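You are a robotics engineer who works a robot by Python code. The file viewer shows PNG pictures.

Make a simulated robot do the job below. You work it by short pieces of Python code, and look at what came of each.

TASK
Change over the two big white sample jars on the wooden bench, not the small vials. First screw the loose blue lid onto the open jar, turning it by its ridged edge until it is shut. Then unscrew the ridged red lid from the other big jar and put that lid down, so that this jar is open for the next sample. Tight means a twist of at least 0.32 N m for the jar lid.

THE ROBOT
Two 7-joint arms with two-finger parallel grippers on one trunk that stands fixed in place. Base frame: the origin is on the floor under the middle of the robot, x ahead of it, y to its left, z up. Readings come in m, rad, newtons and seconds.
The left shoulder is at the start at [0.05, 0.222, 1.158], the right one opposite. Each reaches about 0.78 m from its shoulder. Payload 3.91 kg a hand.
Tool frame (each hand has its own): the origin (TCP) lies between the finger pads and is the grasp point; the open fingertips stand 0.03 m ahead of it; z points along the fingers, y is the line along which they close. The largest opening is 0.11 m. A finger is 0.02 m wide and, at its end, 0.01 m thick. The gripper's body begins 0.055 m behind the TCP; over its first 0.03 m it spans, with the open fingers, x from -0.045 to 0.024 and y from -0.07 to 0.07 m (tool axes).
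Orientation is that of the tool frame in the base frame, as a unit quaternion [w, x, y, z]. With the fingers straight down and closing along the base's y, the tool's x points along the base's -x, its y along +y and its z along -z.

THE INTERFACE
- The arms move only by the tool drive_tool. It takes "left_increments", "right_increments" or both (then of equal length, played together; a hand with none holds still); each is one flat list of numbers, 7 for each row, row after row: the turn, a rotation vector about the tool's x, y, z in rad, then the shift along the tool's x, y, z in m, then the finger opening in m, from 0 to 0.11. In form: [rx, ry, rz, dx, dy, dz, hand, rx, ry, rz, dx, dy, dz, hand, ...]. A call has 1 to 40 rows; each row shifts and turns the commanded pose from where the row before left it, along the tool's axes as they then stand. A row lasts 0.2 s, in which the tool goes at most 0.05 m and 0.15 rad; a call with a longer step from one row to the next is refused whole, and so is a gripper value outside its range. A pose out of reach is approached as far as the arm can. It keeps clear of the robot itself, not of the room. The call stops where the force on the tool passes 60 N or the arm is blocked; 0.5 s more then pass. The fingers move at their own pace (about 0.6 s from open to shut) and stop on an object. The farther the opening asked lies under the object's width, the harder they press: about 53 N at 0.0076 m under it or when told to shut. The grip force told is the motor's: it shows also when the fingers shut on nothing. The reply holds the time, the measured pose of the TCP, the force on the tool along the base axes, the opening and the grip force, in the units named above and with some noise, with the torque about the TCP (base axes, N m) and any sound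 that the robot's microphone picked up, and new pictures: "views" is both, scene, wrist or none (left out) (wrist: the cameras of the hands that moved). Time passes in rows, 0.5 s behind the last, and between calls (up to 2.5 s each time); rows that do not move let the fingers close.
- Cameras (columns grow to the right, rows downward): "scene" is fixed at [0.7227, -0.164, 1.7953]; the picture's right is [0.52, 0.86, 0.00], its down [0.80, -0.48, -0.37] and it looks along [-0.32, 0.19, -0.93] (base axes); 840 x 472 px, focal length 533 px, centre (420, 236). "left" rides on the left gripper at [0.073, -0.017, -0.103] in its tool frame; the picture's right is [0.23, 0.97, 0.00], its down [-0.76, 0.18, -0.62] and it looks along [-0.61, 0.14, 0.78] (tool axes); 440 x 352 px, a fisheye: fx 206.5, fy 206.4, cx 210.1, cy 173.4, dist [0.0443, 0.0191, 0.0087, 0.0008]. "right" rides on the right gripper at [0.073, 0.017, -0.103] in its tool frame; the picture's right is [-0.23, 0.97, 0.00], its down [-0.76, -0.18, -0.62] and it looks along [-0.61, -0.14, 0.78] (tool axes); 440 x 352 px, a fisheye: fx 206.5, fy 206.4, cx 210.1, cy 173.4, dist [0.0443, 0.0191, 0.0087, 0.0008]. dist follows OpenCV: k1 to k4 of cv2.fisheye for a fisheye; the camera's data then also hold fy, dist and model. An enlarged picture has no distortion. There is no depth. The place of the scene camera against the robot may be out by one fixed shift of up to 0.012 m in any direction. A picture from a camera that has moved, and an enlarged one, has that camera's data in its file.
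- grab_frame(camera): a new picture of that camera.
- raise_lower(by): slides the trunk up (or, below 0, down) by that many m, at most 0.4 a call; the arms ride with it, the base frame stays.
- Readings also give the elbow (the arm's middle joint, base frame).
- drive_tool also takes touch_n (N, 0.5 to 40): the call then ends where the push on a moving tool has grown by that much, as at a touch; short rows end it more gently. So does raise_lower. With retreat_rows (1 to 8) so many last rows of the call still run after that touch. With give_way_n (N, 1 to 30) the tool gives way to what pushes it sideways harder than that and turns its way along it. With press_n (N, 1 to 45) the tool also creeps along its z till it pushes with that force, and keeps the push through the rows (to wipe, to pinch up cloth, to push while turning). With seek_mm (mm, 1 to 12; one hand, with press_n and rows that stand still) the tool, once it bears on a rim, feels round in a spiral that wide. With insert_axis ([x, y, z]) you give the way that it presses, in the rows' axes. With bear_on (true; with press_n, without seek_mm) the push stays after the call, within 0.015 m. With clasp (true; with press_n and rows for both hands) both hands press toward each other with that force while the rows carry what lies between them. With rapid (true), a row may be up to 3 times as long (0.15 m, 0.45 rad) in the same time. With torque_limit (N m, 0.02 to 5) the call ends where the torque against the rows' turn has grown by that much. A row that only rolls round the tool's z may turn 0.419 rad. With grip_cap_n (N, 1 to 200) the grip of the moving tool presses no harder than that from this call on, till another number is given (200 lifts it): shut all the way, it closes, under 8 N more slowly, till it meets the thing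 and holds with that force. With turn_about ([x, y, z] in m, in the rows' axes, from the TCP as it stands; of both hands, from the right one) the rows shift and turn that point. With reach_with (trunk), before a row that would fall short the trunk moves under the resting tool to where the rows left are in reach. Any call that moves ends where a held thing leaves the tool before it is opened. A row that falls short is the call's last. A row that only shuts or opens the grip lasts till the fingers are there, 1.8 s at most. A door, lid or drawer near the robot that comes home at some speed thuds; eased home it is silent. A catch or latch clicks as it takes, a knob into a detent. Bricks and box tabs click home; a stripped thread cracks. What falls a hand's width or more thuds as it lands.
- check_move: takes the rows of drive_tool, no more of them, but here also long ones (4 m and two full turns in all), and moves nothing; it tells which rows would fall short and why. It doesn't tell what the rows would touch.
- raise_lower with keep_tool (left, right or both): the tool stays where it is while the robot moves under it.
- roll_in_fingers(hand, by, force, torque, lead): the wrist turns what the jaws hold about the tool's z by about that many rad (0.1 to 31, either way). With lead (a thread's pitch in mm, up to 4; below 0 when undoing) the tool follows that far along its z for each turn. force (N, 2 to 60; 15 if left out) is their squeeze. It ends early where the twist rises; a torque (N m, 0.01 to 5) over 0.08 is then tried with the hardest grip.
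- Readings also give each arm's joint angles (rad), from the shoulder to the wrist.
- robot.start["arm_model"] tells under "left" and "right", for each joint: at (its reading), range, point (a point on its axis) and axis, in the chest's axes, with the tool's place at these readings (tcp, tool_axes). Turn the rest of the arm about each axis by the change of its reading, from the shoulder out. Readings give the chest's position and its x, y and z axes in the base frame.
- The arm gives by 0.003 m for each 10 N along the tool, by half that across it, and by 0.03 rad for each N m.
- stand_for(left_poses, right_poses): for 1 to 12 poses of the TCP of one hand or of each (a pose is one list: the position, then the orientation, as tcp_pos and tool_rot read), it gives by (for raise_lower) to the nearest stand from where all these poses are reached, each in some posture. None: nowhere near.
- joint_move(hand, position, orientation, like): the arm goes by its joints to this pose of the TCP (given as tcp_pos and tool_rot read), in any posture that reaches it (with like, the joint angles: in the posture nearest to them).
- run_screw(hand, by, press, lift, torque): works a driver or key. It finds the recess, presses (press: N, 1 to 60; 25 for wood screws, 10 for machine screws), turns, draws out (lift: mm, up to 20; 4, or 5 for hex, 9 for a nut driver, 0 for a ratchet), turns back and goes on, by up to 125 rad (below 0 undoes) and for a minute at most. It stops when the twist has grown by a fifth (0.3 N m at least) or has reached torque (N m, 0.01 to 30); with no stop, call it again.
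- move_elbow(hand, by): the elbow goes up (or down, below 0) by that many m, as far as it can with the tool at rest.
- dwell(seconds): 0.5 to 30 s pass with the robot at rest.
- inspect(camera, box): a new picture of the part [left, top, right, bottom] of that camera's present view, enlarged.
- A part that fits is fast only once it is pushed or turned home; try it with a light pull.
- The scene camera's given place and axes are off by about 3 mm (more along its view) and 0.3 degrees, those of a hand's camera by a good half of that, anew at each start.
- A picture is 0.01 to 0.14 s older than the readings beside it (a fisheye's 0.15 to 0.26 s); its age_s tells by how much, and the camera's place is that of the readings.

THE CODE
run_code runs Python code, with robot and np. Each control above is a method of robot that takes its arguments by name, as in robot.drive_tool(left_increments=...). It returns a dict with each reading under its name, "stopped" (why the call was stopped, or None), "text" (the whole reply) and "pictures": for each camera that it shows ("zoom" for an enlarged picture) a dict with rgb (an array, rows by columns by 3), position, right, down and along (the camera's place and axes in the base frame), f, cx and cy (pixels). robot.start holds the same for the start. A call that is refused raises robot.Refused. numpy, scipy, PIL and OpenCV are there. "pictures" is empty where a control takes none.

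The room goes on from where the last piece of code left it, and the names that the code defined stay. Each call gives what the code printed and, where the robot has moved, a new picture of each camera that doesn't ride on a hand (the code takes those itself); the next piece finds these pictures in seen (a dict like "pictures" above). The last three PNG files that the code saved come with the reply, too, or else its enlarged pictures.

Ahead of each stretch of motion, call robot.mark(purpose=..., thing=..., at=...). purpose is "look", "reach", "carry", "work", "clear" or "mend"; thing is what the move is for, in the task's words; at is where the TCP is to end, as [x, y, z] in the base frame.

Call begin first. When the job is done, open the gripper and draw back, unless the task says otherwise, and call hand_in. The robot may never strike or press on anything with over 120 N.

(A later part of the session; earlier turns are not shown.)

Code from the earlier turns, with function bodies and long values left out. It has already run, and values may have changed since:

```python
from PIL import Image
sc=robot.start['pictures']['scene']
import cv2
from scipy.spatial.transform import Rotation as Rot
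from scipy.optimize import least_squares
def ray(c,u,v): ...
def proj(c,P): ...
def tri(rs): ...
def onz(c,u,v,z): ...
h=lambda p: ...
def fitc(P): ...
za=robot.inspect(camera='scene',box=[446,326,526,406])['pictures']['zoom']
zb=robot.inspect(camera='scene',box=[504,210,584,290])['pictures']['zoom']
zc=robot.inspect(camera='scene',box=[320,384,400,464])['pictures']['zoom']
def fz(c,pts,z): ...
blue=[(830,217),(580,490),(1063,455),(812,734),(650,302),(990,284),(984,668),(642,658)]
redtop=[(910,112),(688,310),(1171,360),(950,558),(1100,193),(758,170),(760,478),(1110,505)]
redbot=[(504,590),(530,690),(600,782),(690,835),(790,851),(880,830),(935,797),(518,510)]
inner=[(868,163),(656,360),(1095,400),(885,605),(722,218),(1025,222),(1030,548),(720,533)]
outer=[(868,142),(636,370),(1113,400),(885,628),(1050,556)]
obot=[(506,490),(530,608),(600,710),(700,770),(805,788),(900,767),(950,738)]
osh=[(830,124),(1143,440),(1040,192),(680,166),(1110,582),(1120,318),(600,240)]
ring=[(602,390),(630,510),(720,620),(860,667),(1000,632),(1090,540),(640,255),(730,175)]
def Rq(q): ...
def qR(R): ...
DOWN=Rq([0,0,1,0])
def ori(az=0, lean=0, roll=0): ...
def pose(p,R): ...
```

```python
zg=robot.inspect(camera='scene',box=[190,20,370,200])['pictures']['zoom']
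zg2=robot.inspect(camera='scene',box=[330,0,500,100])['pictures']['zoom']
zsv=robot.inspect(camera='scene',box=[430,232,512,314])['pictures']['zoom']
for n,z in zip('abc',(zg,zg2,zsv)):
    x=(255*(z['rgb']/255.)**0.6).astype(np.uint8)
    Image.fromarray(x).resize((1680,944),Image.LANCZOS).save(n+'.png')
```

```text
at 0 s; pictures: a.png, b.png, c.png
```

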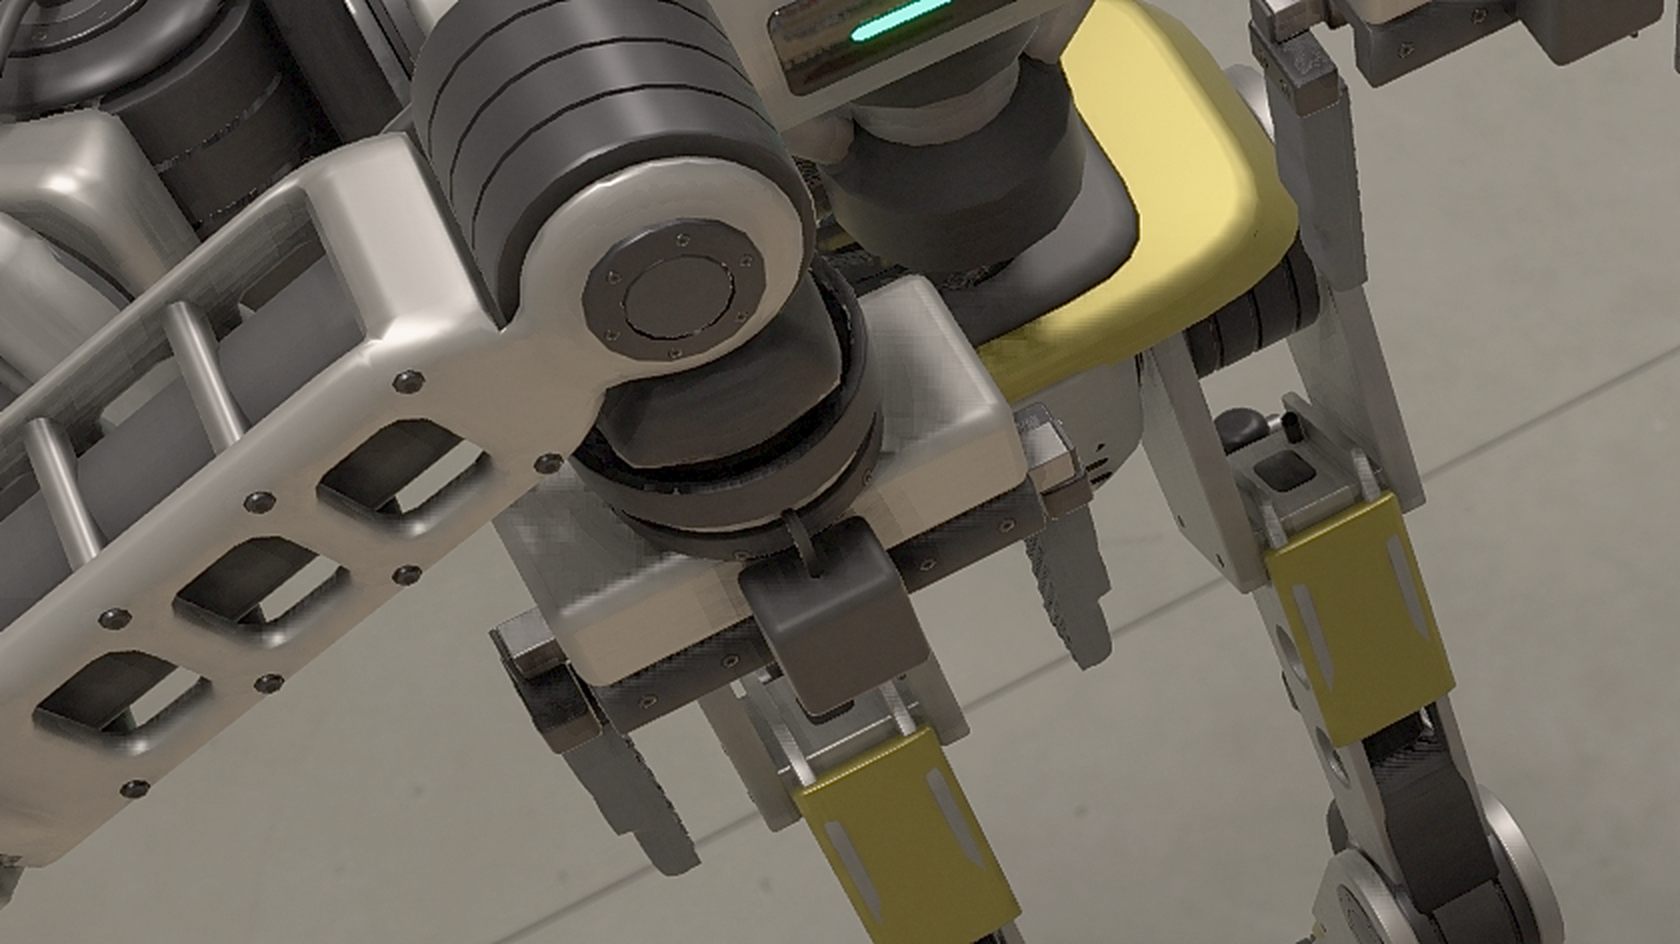

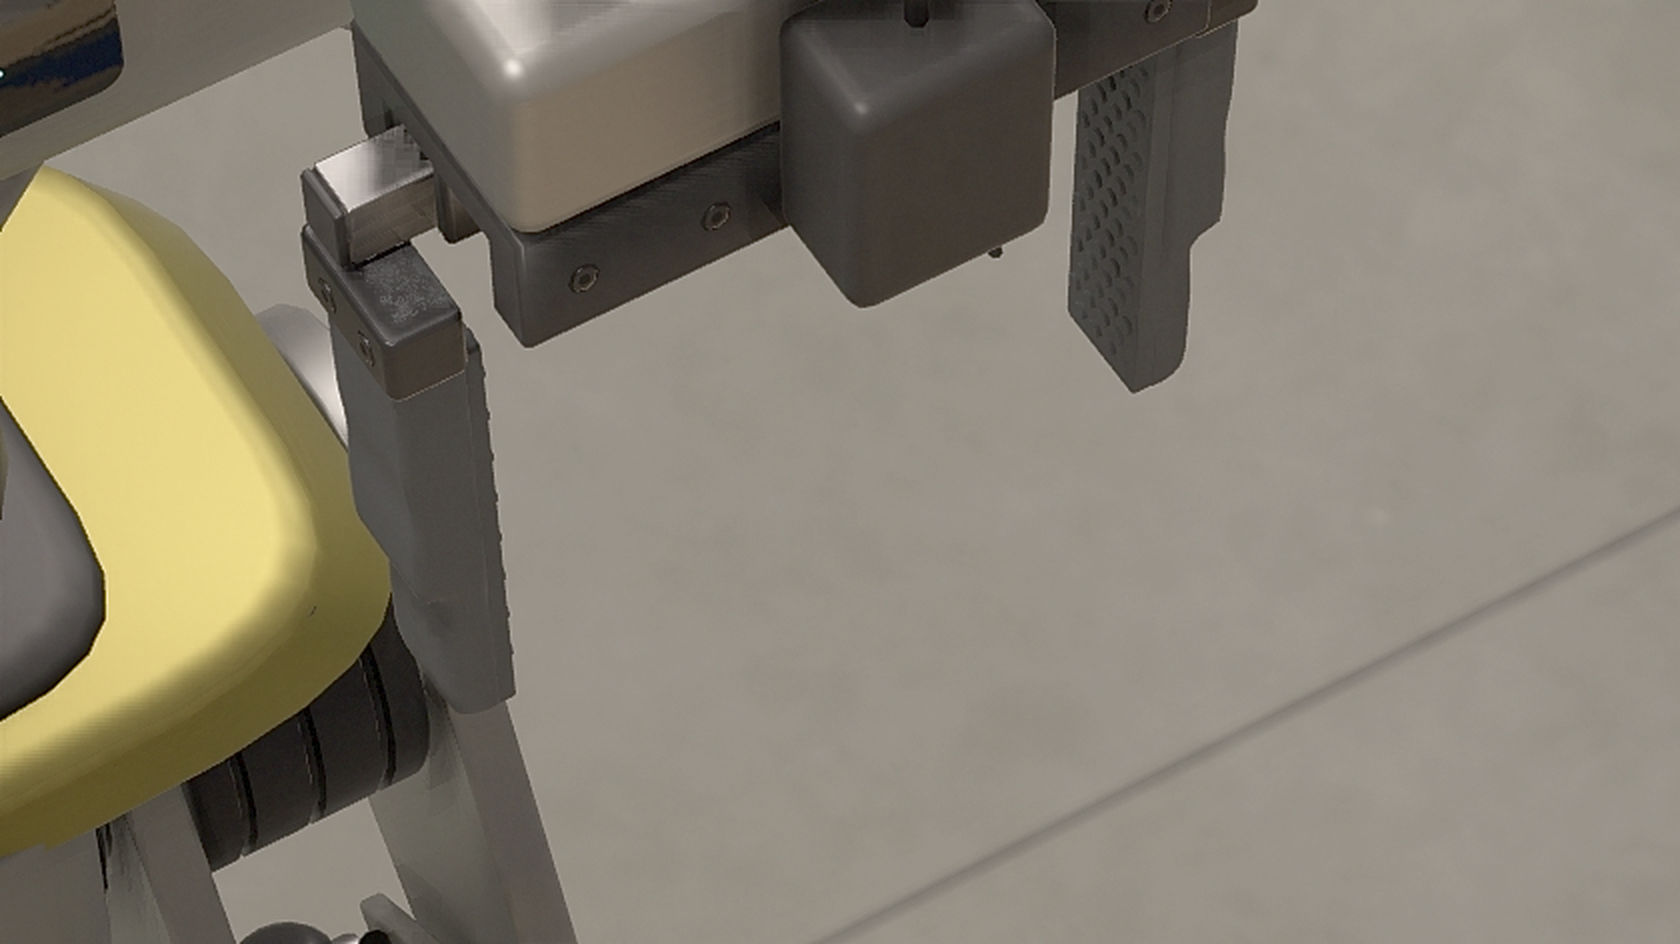

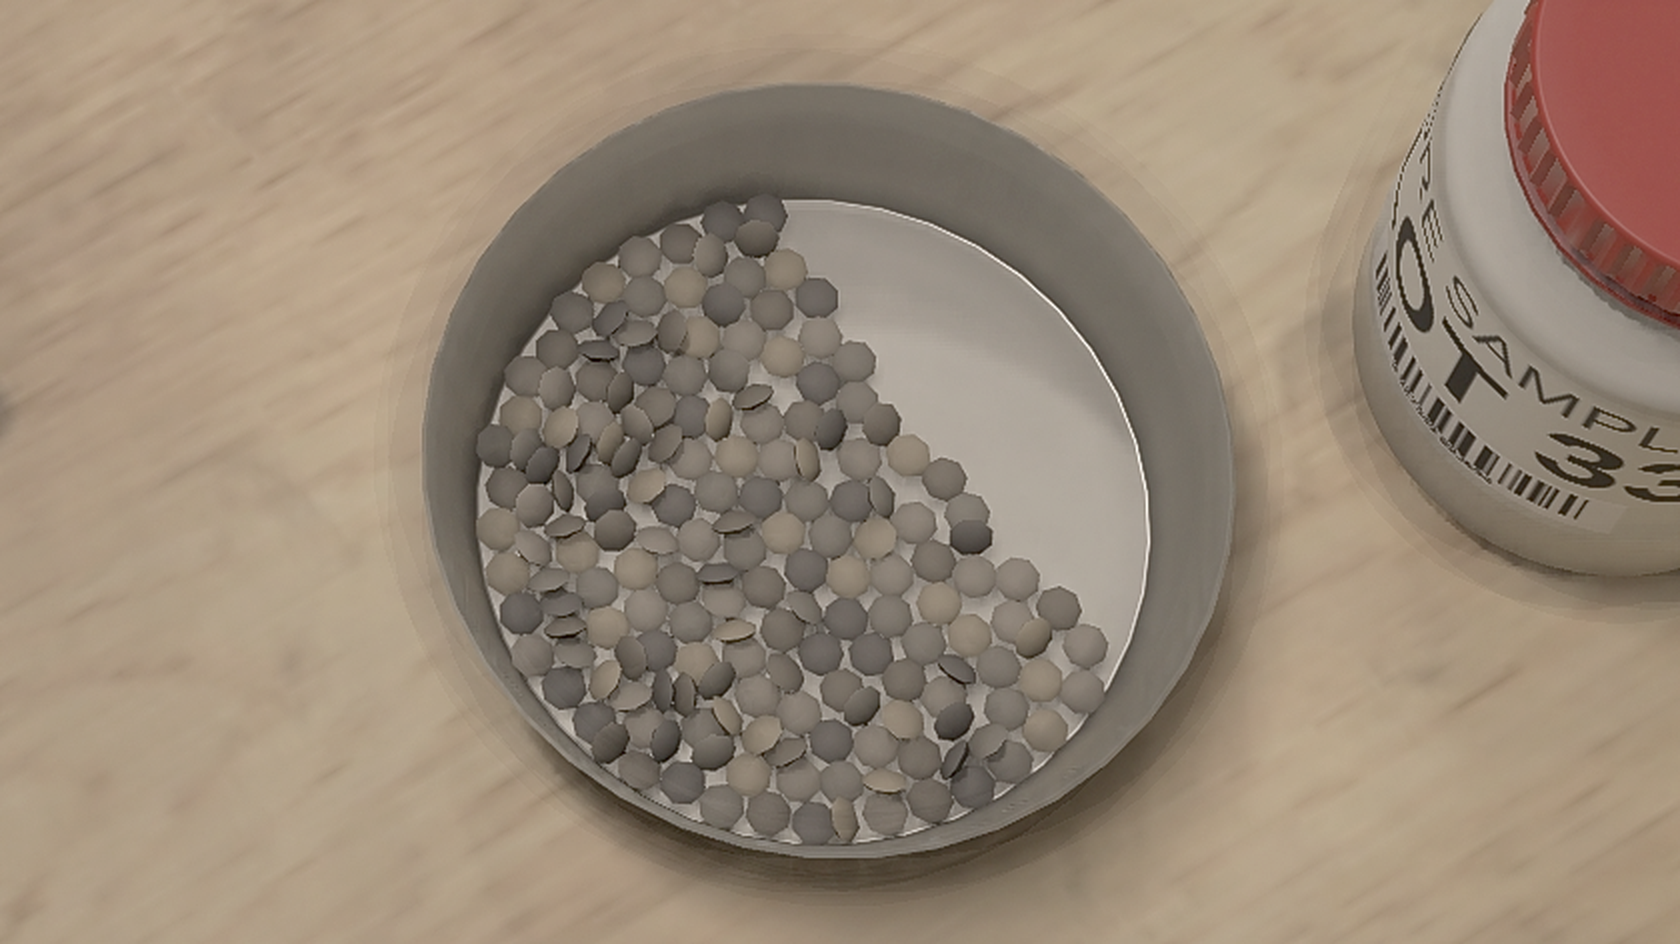

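```python
rim=[(820,84),(422,450),(1233,490),(840,857),(540,200),(1110,190),(1120,750),(545,735)]
bot=[(800,200),(1150,520),(477,500),(1040,298),(830,845),(1090,715),(560,300)]
for z in (.93,.94,.95,.96): print('rim',z,fz(zsv,rim,z))
print('bot',fz(zsv,bot,.912))
AM=robot.start['arm_model']
def fk(hand,q,cz=1.1576):
    m=AM[hand]; R=np.eye(3); t=np.zeros(3); pts=[]
    for i in range(7):
        p=np.array(m['point'][i]); a=np.array(m['axis'][i]); a=a/np.linalg.norm(a)
        pts.append(R@p+t)
        Ri=Rot.from_rotvec(a*(q[i]-m['at'][i])).as_matrix()
        t=R@(p-Ri@p)+t; R=R@Ri
    off=np.array([0.0,0,cz])
    return R@np.array(m['tcp'])+t+off, R@np.array(m['tool_axes']).T, np.array(pts)+off
def ik(hand,p,R,q0,cz=1.1576,w=0.003,marg=0.05):
    rg=np.array(AM[hand]['range']); Rm=R.as_matrix(); q0=np.clip(q0,rg[:,0]+marg+1e-3,rg[:,1]-marg-1e-3)
    def f(q):
        P,M,_=fk(hand,q,cz)
        return np.r_[P-p,0.2*Rot.from_matrix(M@Rm.T).as_rotvec(),w*(q-q0)*0.1]
    s=least_squares(f,q0,bounds=(rg[:,0]+marg,rg[:,1]-marg))
    return s.x,np.linalg.norm(s.fun[:6])
for hd in ('left','right'):
    print(fk(hd,robot.start[hd+'_joint angles'])[0])
    # how joint 7 goes with a roll about tool z
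    print(np.array(AM[hd]['axis'][6])@np.array(AM[hd]['tool_axes'][2]))
```

```text
rim 0.93 (array([0.5277, 0.053 ]), np.float64(0.0599), 0.00057)
rim 0.94 (array([0.5299, 0.0505]), np.float64(0.0592), 0.00056)
rim 0.95 (array([0.5322, 0.048 ]), np.float64(0.0585), 0.00055)
rim 0.96 (array([0.5344, 0.0455]), np.float64(0.0578), 0.00055)
bot (array([0.5295, 0.0502]), np.float64(0.0506), 0.00025)
[0.26094022 0.10116695 1.19377879]
-1.00000477
[ 0.31491091 -0.13149091  1.16888713]
1.00000545
at 0 s; pictures: none, as the robot has not moved
```

```python
from scipy.spatial.transform import Slerp
last=robot.start
def cur(hand,r=None):
    r=r or last
    return np.array(r[hand+'_tcp_pos']),Rq(r[hand+'_tool_rot'])
def rows_from(poses,p0,R0):
    out=[];p,R=p0,R0
    for P,Q,w in poses:
        out+=list((R.inv()*Q).as_rotvec())+list(R.inv().apply(np.array(P)-p))+[float(w)]
        p,R=np.array(P),Q
    return [float(x) for x in out]
def seg(p0,R0,p1,R1,w0,w1,n):
    s=Slerp([0,1],Rot.concatenate([R0,R1]))
    return [(np.array(p0)+(np.array(p1)-np.array(p0))*t,s(t),w0+(w1-w0)*t) for t in np.arange(1,n+1)/n]
pR,RR=cur('right');pL,RL=cur('left')
for lean in (5,8,10,12,14,16,18):
    R=ori(0,lean); p=np.array([0.644,-0.227,0.915])-R.apply([0,0,0.03])
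    r=robot.check_move(right_increments=rows_from([(p,R,0.08)],pR,RR)); print(lean,r['text'])
print(r.keys())
```

```text
5 every row is in reach
8 every row is in reach
10 every row is in reach
12 every row is in reach
14 every row is in reach
16 every row is in reach
18 every row is in reach
dict_keys(['stopped', 'text', 'every row is in reach', 'pictures'])
at 0 s; pictures: scene
```

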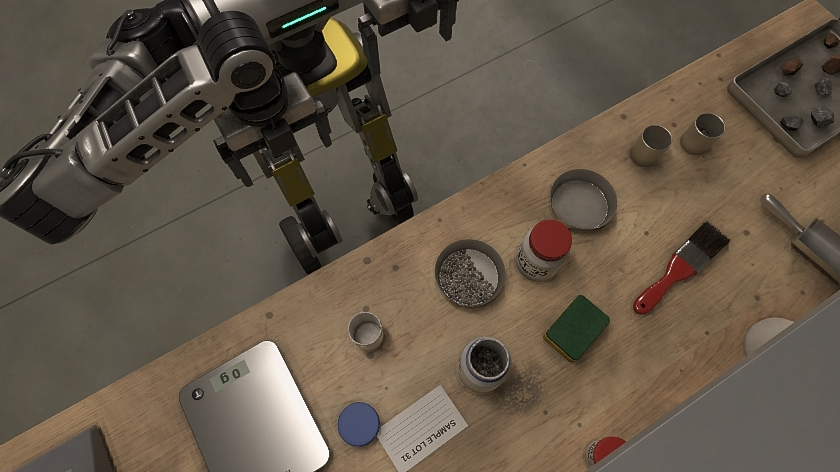

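```python
for lean in (0,2,3,4):
    R=ori(0,lean); p=np.array([0.644,-0.227,0.915])-R.apply([0,0,0.03])
    r=robot.check_move(right_increments=rows_from([(p,R,0.08)],pR,RR)); print(lean,r['text'])
def simpath(hand,poses,q0,cz=1.1576):
    q=np.array(q0);out=[]
    for P,Q,w in poses:
        q,e=ik(hand,np.array(P),Q,q,cz); out.append((q.copy(),e,fk(hand,q,cz)[2][3]))
    return out
np.set_printoptions(precision=3,suppress=True,linewidth=160)
def pathL(az,lean,roll,p1,n=24):
    return [(pL+(np.array(p1)-pL)*t, ori(az*t,lean*t,roll*t),0.11) for t in np.arange(1,n+1)/n]
for roll in (180,-180):
    ps=pathL(-15,75,roll,(0.56,0.0,1.03),30)
    o=simpath('left',ps,last['left_joint angles'])
    print(roll)
    for x in o[2::3]: print(x[0],round(x[1],4),x[2])
    print(robot.check_move(left_increments=rows_from(ps,pL,RL))['text'])
```

```text
0 right hand would fall short: row 1 (row 1: joint 7 at its end (1 is at the shoulder); short by 0.01 m and 0.0 rad; no clear posture reaches the last pose from here; it does with the tool turned by [0.0, -0.262, 0.0] rad about the base axes; with reach_with the robot looks for a place from which the rows are in reach)
2 every row is in reach
3 every row is in reach
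4 every row is in reach
180
[ 2.174  0.603 -1.392  2.098 -1.002  1.736 -1.901] 0.0 [0.259 0.375 1.306]
[ 2.108  0.578 -1.397  2.121 -1.2    1.706 -2.229] 0.0 [0.272 0.368 1.294]
[ 2.054  0.559 -1.429  2.144 -1.402  1.657 -2.556] 0.0 [0.281 0.363 1.282]
[ 2.014  0.544 -1.491  2.162 -1.607  1.588 -2.875] 0.0 [0.289 0.359 1.273]
[ 2.743  0.213 -2.33   2.218 -1.571  0.713 -2.952] 0.0137 [0.177 0.271 1.423]
[ 2.807 -0.019 -2.516  2.182 -1.854  0.461 -2.952] 0.0063 [0.163 0.205 1.433]
[ 2.655 -0.031 -2.516  2.149 -2.258  0.614 -2.952] 0.0075 [0.203 0.201 1.413]
[ 2.505 -0.091 -2.516  2.127 -2.555  0.861 -2.952] 0.0314 [0.239 0.183 1.385]
[ 2.473 -0.252 -2.516  2.1   -2.593  1.035 -2.952] 0.0796 [0.24  0.136 1.371]
[ 2.504 -0.351 -2.516  2.11  -2.611  1.103 -2.952] 0.1381 [0.227 0.109 1.369]
left hand would fall short: row 14, 15, 16, 17, 18, 19, 20, 21, 22, 23, 24, 25, 26, 27, 28, 29, 30 (row 14: joint 7 at its end (1 is at the shoulder); short by 0.005 m and 0.052 rad; another posture of the arm reaches the last pose; with reach_with the robot looks for a place from which the rows are in reach)
-180
[ 2.28   0.614 -1.506  2.098 -0.959  1.662 -1.323] 0.0 [0.243 0.377 1.325]
[ 2.3    0.59  -1.598  2.121 -1.117  1.554 -1.038] 0.0 [0.243 0.371 1.329]
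[ 2.311  0.561 -1.693  2.144 -1.286  1.439 -0.721] 0.0 [0.245 0.364 1.333]
[ 2.306  0.527 -1.785  2.162 -1.476  1.329 -0.369] 0.0 [0.251 0.355 1.334]
[ 2.268  0.49  -1.86   2.169 -1.698  1.248  0.015] 0.0 [0.262 0.345 1.328]
[ 2.171  0.465 -1.893  2.159 -1.958  1.226  0.402] 0.0 [0.28  0.339 1.308]
[ 2.042  0.447 -1.904  2.126 -2.23   1.231  0.767] 0.0 [0.299 0.334 1.277]
[ 1.884  0.438 -1.89   2.067 -2.506  1.239  1.094] 0.0 [0.316 0.331 1.237]
[ 1.71   0.43  -1.852  1.977 -2.779  1.219  1.395] 0.0 [0.327 0.329 1.191]
[ 2.161 -0.022 -2.516  1.844 -2.812  1.007  2.504] 0.0078 [0.306 0.204 1.31 ]
every row is in reach
at 0 s; pictures: scene
```

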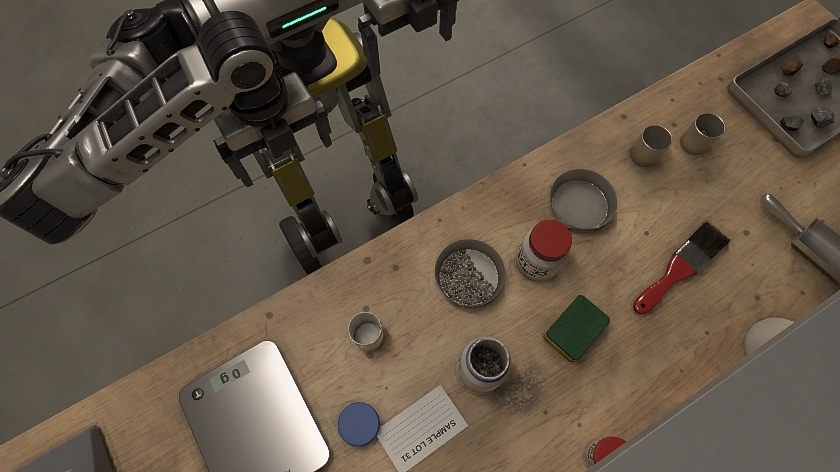

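```python
def allik(hand,p,R,cz=1.1576,n=60,seed=0):
    rg=np.array(AM[hand]['range']); rs=np.random.RandomState(seed); S=[]
    for i in range(n):
        q0=rs.uniform(rg[:,0]+.1,rg[:,1]-.1); q0[0]=rs.uniform(0,2.5); q0[1]=rs.uniform(0,1.2)
        q,e=ik(hand,np.array(p),R,q0,cz)
        if e<1e-3: S.append((fk(hand,q,cz)[2][3],q))
    S.sort(key=lambda s:s[0][2]); return S
def show(S,k=8):
    for s in [S[i] for i in np.unique(np.linspace(0,len(S)-1,k).astype(int))] if S else []: print('  el',s[0],'q',s[1])
def hold(c,az,lean,z,off=0.015):
    R=ori(az,lean,180); return np.array([c[0],c[1],z])-R.apply([0,0,off]),R
for az in (-5,-22):
    print('grasp',az); show(allik('left',*hold((0.67,-0.017),az,73,0.968),n=40))
for az in (-40,-60):
    print('work',az); show(allik('left',*hold((0.45,-0.05),az,73,0.968),n=40))
for az in (15,30,50):
    print('red',az); show(allik('right',*hold((0.567,0.17),az,73,0.968),n=40))
```

```text
grasp -5
  el [0.228 0.121 0.94 ] q [ 0.618 -0.324 -0.349  1.262 -0.565 -0.763 -2.642]
  el [0.225 0.115 0.941] q [ 0.61  -0.347 -0.318  1.262  2.566  0.75   0.47 ]
  el [0.224 0.114 0.941] q [ 0.608 -0.351 -0.312  1.262  2.563  0.747  0.464]
  el [0.243 0.149 0.942] q [ 0.669 -0.216 -0.502  1.262 -0.504 -0.825 -2.494]
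  el [0.275 0.198 0.963] q [ 0.811 -0.033 -0.811  1.262  2.777  0.926  0.93 ]
  el [0.315 0.24  1.021] q [ 1.075  0.125 -1.261  1.262 -0.148 -1.008 -1.839]
  el [0.347 0.208 1.182] q [ 1.695  0.005 -2.251  1.262 -2.812  0.945  2.091]
  el [0.338 0.17  1.217] q [ 1.829 -0.136 -2.516  1.262 -2.689  0.868  2.326]
grasp -22
  el [0.224 0.128 0.935] q [ 0.594 -0.312 -0.168  1.327  0.026 -0.705  2.952]
  el [0.248 0.187 0.937] q [ 0.669 -0.088 -0.466  1.327  0.042 -0.697 -2.952]
  el [0.221 0.118 0.937] q [ 0.588 -0.351 -0.119  1.327  0.022 -0.706  2.889]
  el [0.221 0.118 0.937] q [ 0.588 -0.351 -0.119  1.327  0.022 -0.706  2.889]
  el [0.257 0.208 0.944] q [ 0.714 -0.011 -0.581  1.327  0.046 -0.693 -2.81 ]
  el [0.265 0.223 0.951] q [ 0.754  0.045 -0.672  1.327  0.049 -0.69  -2.698]
  el [0.325 0.292 1.065] q [ 1.242  0.302 -1.507  1.327  0.049 -0.659 -1.78 ]
  el [0.345 0.247 1.191] q [ 1.729  0.133 -2.303  1.327  0.012 -0.642 -0.905]
work -40
  el [0.091 0.19  0.864] q [ 0.08  -0.077 -0.513  2.137  0.197 -0.988  2.952]
  el [0.061 0.129 0.874] q [-0.025 -0.291 -0.392  2.137  0.22  -1.04   2.67 ]
  el [0.139 0.262 0.876] q [ 0.256  0.176 -0.703  2.137  0.142 -0.934 -2.949]
  el [0.146 0.27  0.879] q [ 0.282  0.206 -0.731  2.137  0.133 -0.928 -2.899]
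  el [0.055 0.113 0.88 ] q [-0.05  -0.351 -0.363  2.137  0.224 -1.054  2.595]
  el [0.187 0.314 0.909] q [ 0.462  0.366 -0.92   2.137  0.073 -0.903 -2.596]
  el [0.224 0.343 0.947] q [ 0.66   0.477 -1.126  2.137  0.011 -0.894 -2.316]
  el [0.33  0.323 1.175] q [ 1.673  0.399 -2.17   2.137 -0.204 -0.999 -1.137]
work -60
  el [0.122 0.194 0.87 ] q [ 0.182 -0.073 -0.314  2.025  0.753 -1.172  2.524]
  el [0.145 0.253 0.876] q [ 0.266  0.132 -0.464  2.025 -2.337  1.011 -0.434]
  el [0.165 0.292 0.891] q [ 0.35   0.275 -0.589  2.025 -2.32   0.888 -0.291]
  el [0.223 0.37  0.965] q [ 0.693  0.578 -1.024  2.025  0.725 -0.568 -2.952]
  el [0.225 0.372 0.968] q [ 0.708  0.585 -1.042  2.025  0.716 -0.558 -2.931]
  el [0.265 0.395 1.043] q [ 1.074  0.683 -1.466  2.025  0.36  -0.387 -2.322]
  el [0.282 0.394 1.083] q [ 1.271  0.682 -1.692  2.025  0.053 -0.354 -1.893]
  el [0.32  0.334 1.219] q [ 1.848  0.43  -2.375  2.025 -0.738 -0.584 -0.659]
red 15
  el [ 0.219 -0.106  0.941] q [ 0.614 -0.351 -0.849  1.299  2.546  0.968  0.833]
  el [ 0.219 -0.106  0.941] q [ 0.616 -0.35  -0.851  1.299  2.548  0.969  0.836]
  el [ 0.221 -0.108  0.942] q [ 0.624 -0.343 -0.862  1.299 -0.586 -0.975 -2.296]
  el [ 0.227 -0.113  0.944] q [ 0.648 -0.324 -0.894  1.299  2.578  0.992  0.877]
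  el [ 0.234 -0.118  0.947] q [ 0.674 -0.305 -0.928  1.299 -0.54  -1.009 -2.232]
  el [ 0.33  -0.162  1.074] q [ 1.287 -0.137 -1.683  1.299  0.01  -1.184 -1.536]
  el [ 0.334 -0.131  1.164] q [ 1.631 -0.252 -2.106  1.299 -2.812  1.121  2.003]
  el [ 0.321 -0.106  1.2  ] q [ 1.773 -0.351 -2.292  1.299 -2.672  1.053  2.183]
red 30
  el [ 0.204 -0.117  0.925] q [ 0.53  -0.32  -0.679  1.403 -0.242 -0.772 -2.802]
  el [ 0.207 -0.12   0.926] q [ 0.542 -0.307 -0.696  1.403 -0.239 -0.776 -2.777]
  el [ 0.221 -0.135  0.93 ] q [ 0.595 -0.251 -0.774  1.403 -0.225 -0.794 -2.669]
  el [ 0.224 -0.138  0.931] q [ 0.607 -0.239 -0.791  1.403 -0.221 -0.798 -2.646]
  el [ 0.238 -0.151  0.937] q [ 0.663 -0.189 -0.87   1.403 -0.205 -0.814 -2.542]
  el [ 0.271 -0.179  0.962] q [ 0.812 -0.087 -1.068  1.403 -0.157 -0.848 -2.296]
  el [ 0.337 -0.206  1.078] q [ 1.308  0.012 -1.688  1.403  0.013 -0.887 -1.607]
  el [ 0.346 -0.186  1.147] q [ 1.563 -0.061 -2.007  1.403  0.103 -0.871 -1.252]
red 50
  el [ 0.212 -0.124  0.927] q [ 0.549 -0.305 -0.474  1.377 -2.703  0.784 -0.405]
  el [ 0.205 -0.113  0.927] q [ 0.527 -0.349 -0.421  1.377  0.424 -0.805  2.673]
  el [ 0.205 -0.112  0.927] q [ 0.526 -0.351 -0.418  1.377  0.423 -0.806  2.67 ]
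  el [ 0.275 -0.207  0.962] q [ 0.816  0.003 -0.952  1.377  0.479 -0.591 -2.952]
  el [ 0.278 -0.211  0.966] q [ 0.835  0.017 -0.981  1.377  0.475 -0.58  -2.913]
  el [ 0.32  -0.242  1.032] q [ 1.123  0.133 -1.395  1.377 -2.812  0.45   0.832]
  el [ 0.347 -0.204  1.184] q [ 1.7   -0.007 -2.212  1.377  2.812  0.449  2.36 ]
  el [ 0.341 -0.18   1.21 ] q [ 1.799 -0.094 -2.372  1.377 -0.415 -0.499 -0.504]
at 0 s; pictures: none, as the robot has not moved
```

```python
def ease(n):
    t=np.arange(1,n+1)/n; return 0.5*t+0.5*(3*t**2-2*t**3)
def bez(P,t):
    P=[np.array(p,float) for p in P]
    while len(P)>1: P=[a+(b-a)*t for a,b in zip(P[:-1],P[1:])]
    return P[0]
def curve(ctrl,R0,R1,w0,w1,n):
    s=Slerp([0,1],Rot.concatenate([R0,R1]))
    return [(bez(ctrl,t),s(min(t,1)),w0+(w1-w0)*t) for t in ease(n)]
def maxstep(rows):
    a=np.array(rows).reshape(-1,7); return np.linalg.norm(a[:,:3],axis=1).max().round(3),np.linalg.norm(a[:,3:6],axis=1).max().round(3)
def rep(r):
    global last
    last=r; print(r['text'])
def save(c,n,s=2,g=0.8):
    x=(255*(c['rgb']/255.)**g).astype(np.uint8); im=Image.fromarray(x); im.resize((im.width*s,im.height*s),Image.LANCZOS).save(n+'.png')
LID=np.array([0.644,-0.227]); RG=ori(0,6)
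pg=np.array([*LID,0.921])-RG.apply([0,0,0.024])
ph=pg-RG.apply([0,0,0.065])
ps=curve([pR,(0.56,-0.215,1.14),ph],RR,RG,0.11,0.08,13)
rows=rows_from(ps,pR,RR); print(maxstep(rows),ph)
ck=robot.check_move(right_increments=rows); print(ck['text'])
if 'every row' in ck['text']:
    robot.mark(purpose='reach',thing='blue lid',at=[float(x) for x in pg])
    rep(robot.drive_tool(right_increments=rows))
    R1=robot.grab_frame(camera='right')['pictures']['right']; save(R1,'R1')
    R1z=robot.inspect(camera='right',box=[140,60,290,210])['pictures']['zoom']; save(R1z,'R1z')
```

```text
(np.float64(0.01), np.float64(0.038)) [ 0.635 -0.227  1.01 ]
every row is in reach
clock: 3.1
left_tcp_pos: [0.2604, 0.1023, 1.1943]
left_tool_rot: [0.0, -0.002, 1.0, -0.001]
left_contact_force: [0.2, 1.4, -0.4]
left_ft_torque: [0.01, 0.01, -0.04]
left_width: 0.1102
left_grip_force: 0.0
left_joint angles: [2.25, 0.632, -1.415, 2.075, -0.808, 1.751, -1.576]
left_elbow: [0.2449, 0.3832, 1.3167]
right_tcp_pos: [0.6353, -0.2272, 1.0086]
right_tool_rot: [0.05, 0.0, 0.999, 0.001]
right_contact_force: [0.1, -0.1, 0.1]
right_ft_torque: [0.0, -0.03, 0.01]
right_width: 0.0798
right_grip_force: 0.1
right_joint angles: [1.658, 0.337, -1.618, 0.667, -1.536, 1.527, -2.812]
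right_elbow: [0.3381, -0.3031, 1.1799]
right joints allow a turn about the tool's z of: [5.76, -0.175]
trunk travel left (down, up): [-0.4, 0.082]
chest position: [-0.0, 0.0006, 1.1571]
chest axes: [[1.0, 0.0, -0.0001], [0.0, 1.0, -0.0002], [0.0001, 0.0002, 1.0]]
at 3 s; pictures: scene, R1.png, R1z.png
```

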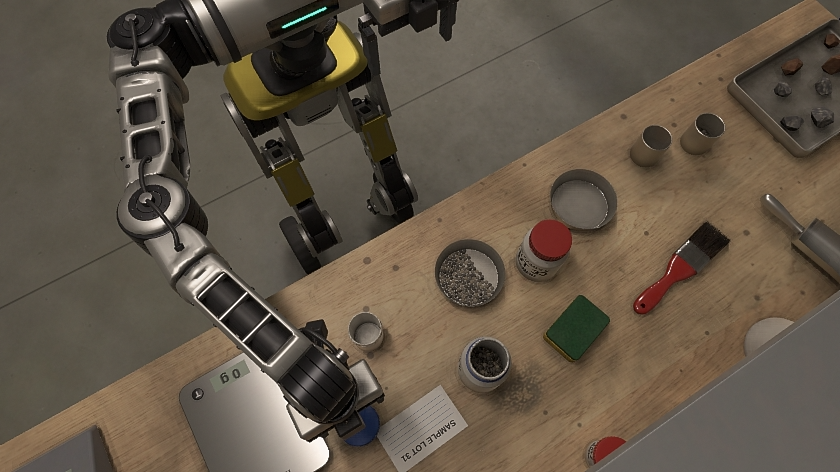

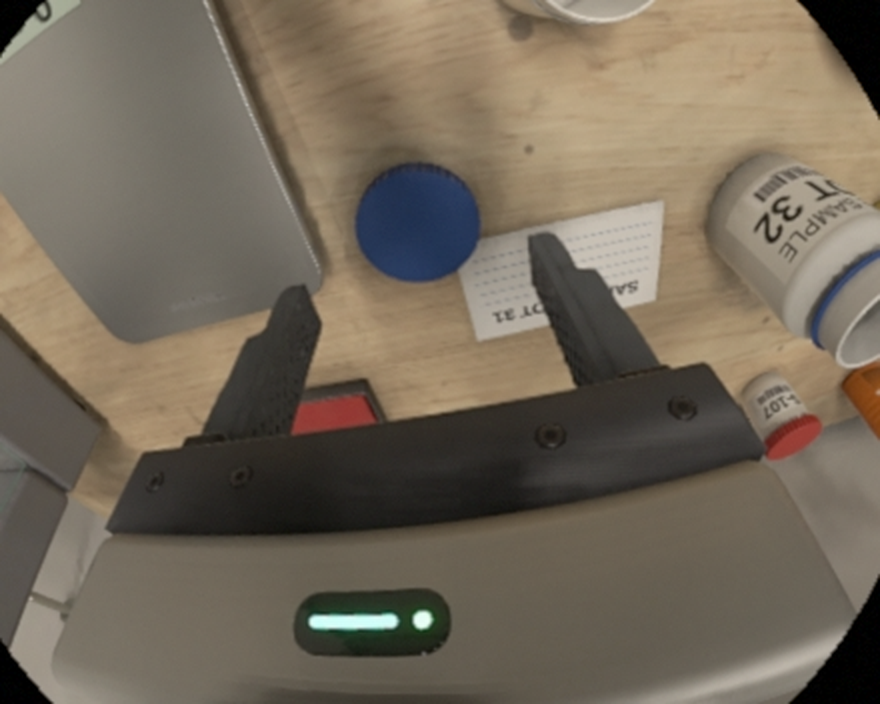

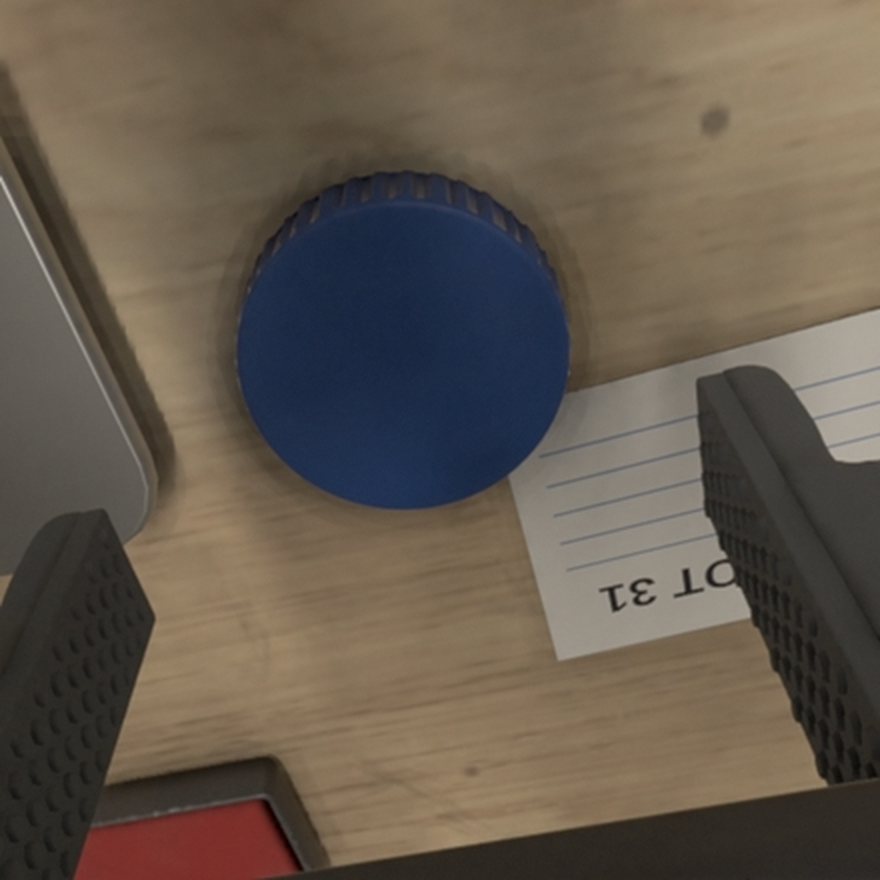

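```python
np.set_printoptions(precision=4,suppress=True,linewidth=160)
top=[(400,198),(238,355),(569,345),(410,509),(285,240),(520,243),(290,463),(520,462)]
for z in (.922,.926,.93): print(z,fz(R1z,top,z))
botb=[(400,171),(330,187),(470,188),(280,228),(520,222)]
for z in (.906,.91,.914): print('bot',z,fz(R1z,botb,z))
print('knot',tri([ray(zc,*h((1152,51))),ray(R1z,*h((714,120)))]),onz(zc,*h((1152,51)),.91),onz(R1z,*h((714,120)),.91))
print('cardA',tri([ray(za,*h((302,692))),ray(R1,*h((663,202)))]),onz(za,*h((302,692)),.91),onz(R1,*h((663,202)),.91))
print('cardB',tri([ray(sc,*h((935,851))),ray(R1,*h((656,301)))]))
print('line',tri([ray(zc,*h((1109,617))),ray(R1z,*h((540,457)))]),onz(zc,*h((1109,617)),.91),onz(R1z,*h((540,457)),.91))
print('line5',tri([ray(zc,*h((1247,843))),ray(R1z,*h((567,570)))]),onz(zc,*h((1247,843)),.91),onz(R1z,*h((567,570)),.91))
for z in (.91,.92,.93): print('scale',onz(R1z,*h((158,490)),z),onz(R1z,*h((0,150)),z),onz(zc,*h((487,800)),z))
# finger tips in tool frame as the camera sees them
p,R=cur('right')
for u in ((104,510),(155,620),(697,378),(703,510)):
    o,d=ray(R1z,*h(u)); o=R.inv().apply(o-p); d=R.inv().apply(d); print(o+d*(0.03-o[2])/d[2])
```

```text
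0.922 (array([ 0.6474, -0.2305]), np.float64(0.031), 0.00039)
0.926 (array([ 0.6453, -0.2301]), np.float64(0.0303), 0.00038)
0.93 (array([ 0.6432, -0.2297]), np.float64(0.0296), 0.00038)
bot 0.906 (array([ 0.6481, -0.2308]), np.float64(0.0305), 0.00017)
bot 0.91 (array([ 0.6461, -0.2305]), np.float64(0.0299), 0.00016)
bot 0.914 (array([ 0.6442, -0.2301]), np.float64(0.0293), 0.00016)
knot (array([ 0.6196, -0.1671,  0.9112]), [0.0034, 0.0034]) [ 0.6181 -0.164   0.91  ] [ 0.6214 -0.17    0.91  ]
cardA (array([ 0.6604, -0.0899,  0.907 ]), [0.0044, 0.0044]) [ 0.6578 -0.0868  0.91  ] [ 0.6612 -0.0955  0.91  ]
cardB (array([ 0.7337, -0.086 ,  0.9085]), [0.0034, 0.0034])
line (array([ 0.6781, -0.2064,  0.9131]), [0.002, 0.002]) [ 0.6778 -0.2046  0.91  ] [ 0.6804 -0.2083  0.91  ]
line5 (array([ 0.7112, -0.2046,  0.9111]), [0.0019, 0.0019]) [ 0.711  -0.2028  0.91  ] [ 0.7124 -0.2065  0.91  ]
scale [ 0.6686 -0.2899  0.91  ] [ 0.5976 -0.2893  0.91  ] [ 0.6554 -0.2852  0.91  ]
scale [ 0.6626 -0.2859  0.92  ] [ 0.5953 -0.2853  0.92  ] [ 0.6562 -0.2838  0.92  ]
scale [ 0.6566 -0.2819  0.93  ] [ 0.5929 -0.2813  0.93  ] [ 0.6569 -0.2824  0.93  ]
[ 0.009  -0.0443  0.03  ]
[-0.0107 -0.0444  0.03  ]
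[0.0097 0.0393 0.03  ]
[-0.0104  0.0389  0.03  ]
at 3 s; pictures: none, as the robot has not moved
```

```python
def contour(c,kind):
    x=c['rgb'].astype(float); r,g,b=x[...,0],x[...,1],x[...,2]
    m={'blue':(b>r*1.12)&(b>g*1.05),'red':(r>g*1.9)&(r>b*1.9)}[kind].astype(np.uint8)
    m=cv2.morphologyEx(m,cv2.MORPH_CLOSE,np.ones((5,5),np.uint8))
    cs,_=cv2.findContours(m,cv2.RETR_EXTERNAL,cv2.CHAIN_APPROX_NONE)
    return max(cs,key=cv2.contourArea)[:,0,:].astype(float)
def raysz(c,pts,z): return np.array([onz(c,u,v,z) for u,v in pts])
cs_=contour(zc,'blue'); ch_=contour(R1z,'blue')
P=raysz(zc,cs_,.926); print('scene',fitc(P),P.min(0),P.max(0))
for z in (.918,.922,.926):
    P=raysz(R1z,ch_,z); print('hand',z,fitc(P[P[:,0]>0.64]),P.min(0),P.max(0),np.ptp(P[:,1]))
print({k:v for k,v in R1z.items() if k!='rgb'})
Rf1=robot.inspect(camera='right',box=[245,100,305,160])['pictures']['zoom']; save(Rf1,'Rf1',2,0.5)
Rf2=robot.inspect(camera='right',box=[120,125,180,185])['pictures']['zoom']; save(Rf2,'Rf2',2,0.5)
Sg=robot.inspect(camera='scene',box=[270,300,420,460])['pictures']['zoom']; save(Sg,'Sg',2,0.6)
```

```text
scene (array([ 0.6439, -0.2272]), np.float64(0.0318), 0.00025) [ 0.612 -0.259  0.926] [ 0.6761 -0.1951  0.926 ]
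hand 0.918 (array([ 0.6499, -0.231 ]), np.float64(0.0314), 0.00018) [ 0.6137 -0.2626  0.918 ] [ 0.6817 -0.1994  0.918 ] 0.06317882579473177
hand 0.922 (array([ 0.6479, -0.2306]), np.float64(0.0307), 0.00016) [ 0.6124 -0.2615  0.922 ] [ 0.6789 -0.1997  0.922 ] 0.0618201413690386
hand 0.926 (array([ 0.6458, -0.2302]), np.float64(0.03), 0.00015) [ 0.6111 -0.2604  0.926 ] [ 0.6761 -0.2     0.926 ] 0.060461456943345454
{'position': array([ 0.5523, -0.212 ,  1.104 ]), 'right': array([0.2262, 0.9738, 0.0243]), 'down': array([ 0.6958, -0.1791,  0.6956]), 'along': array([ 0.6817, -0.1404, -0.718 ]), 'f': 530.8, 'cx': 204.3, 'cy': 337.4, 'age_s': 0.239}
at 3 s; pictures: Rf1.png, Rf2.png, Sg.png
```

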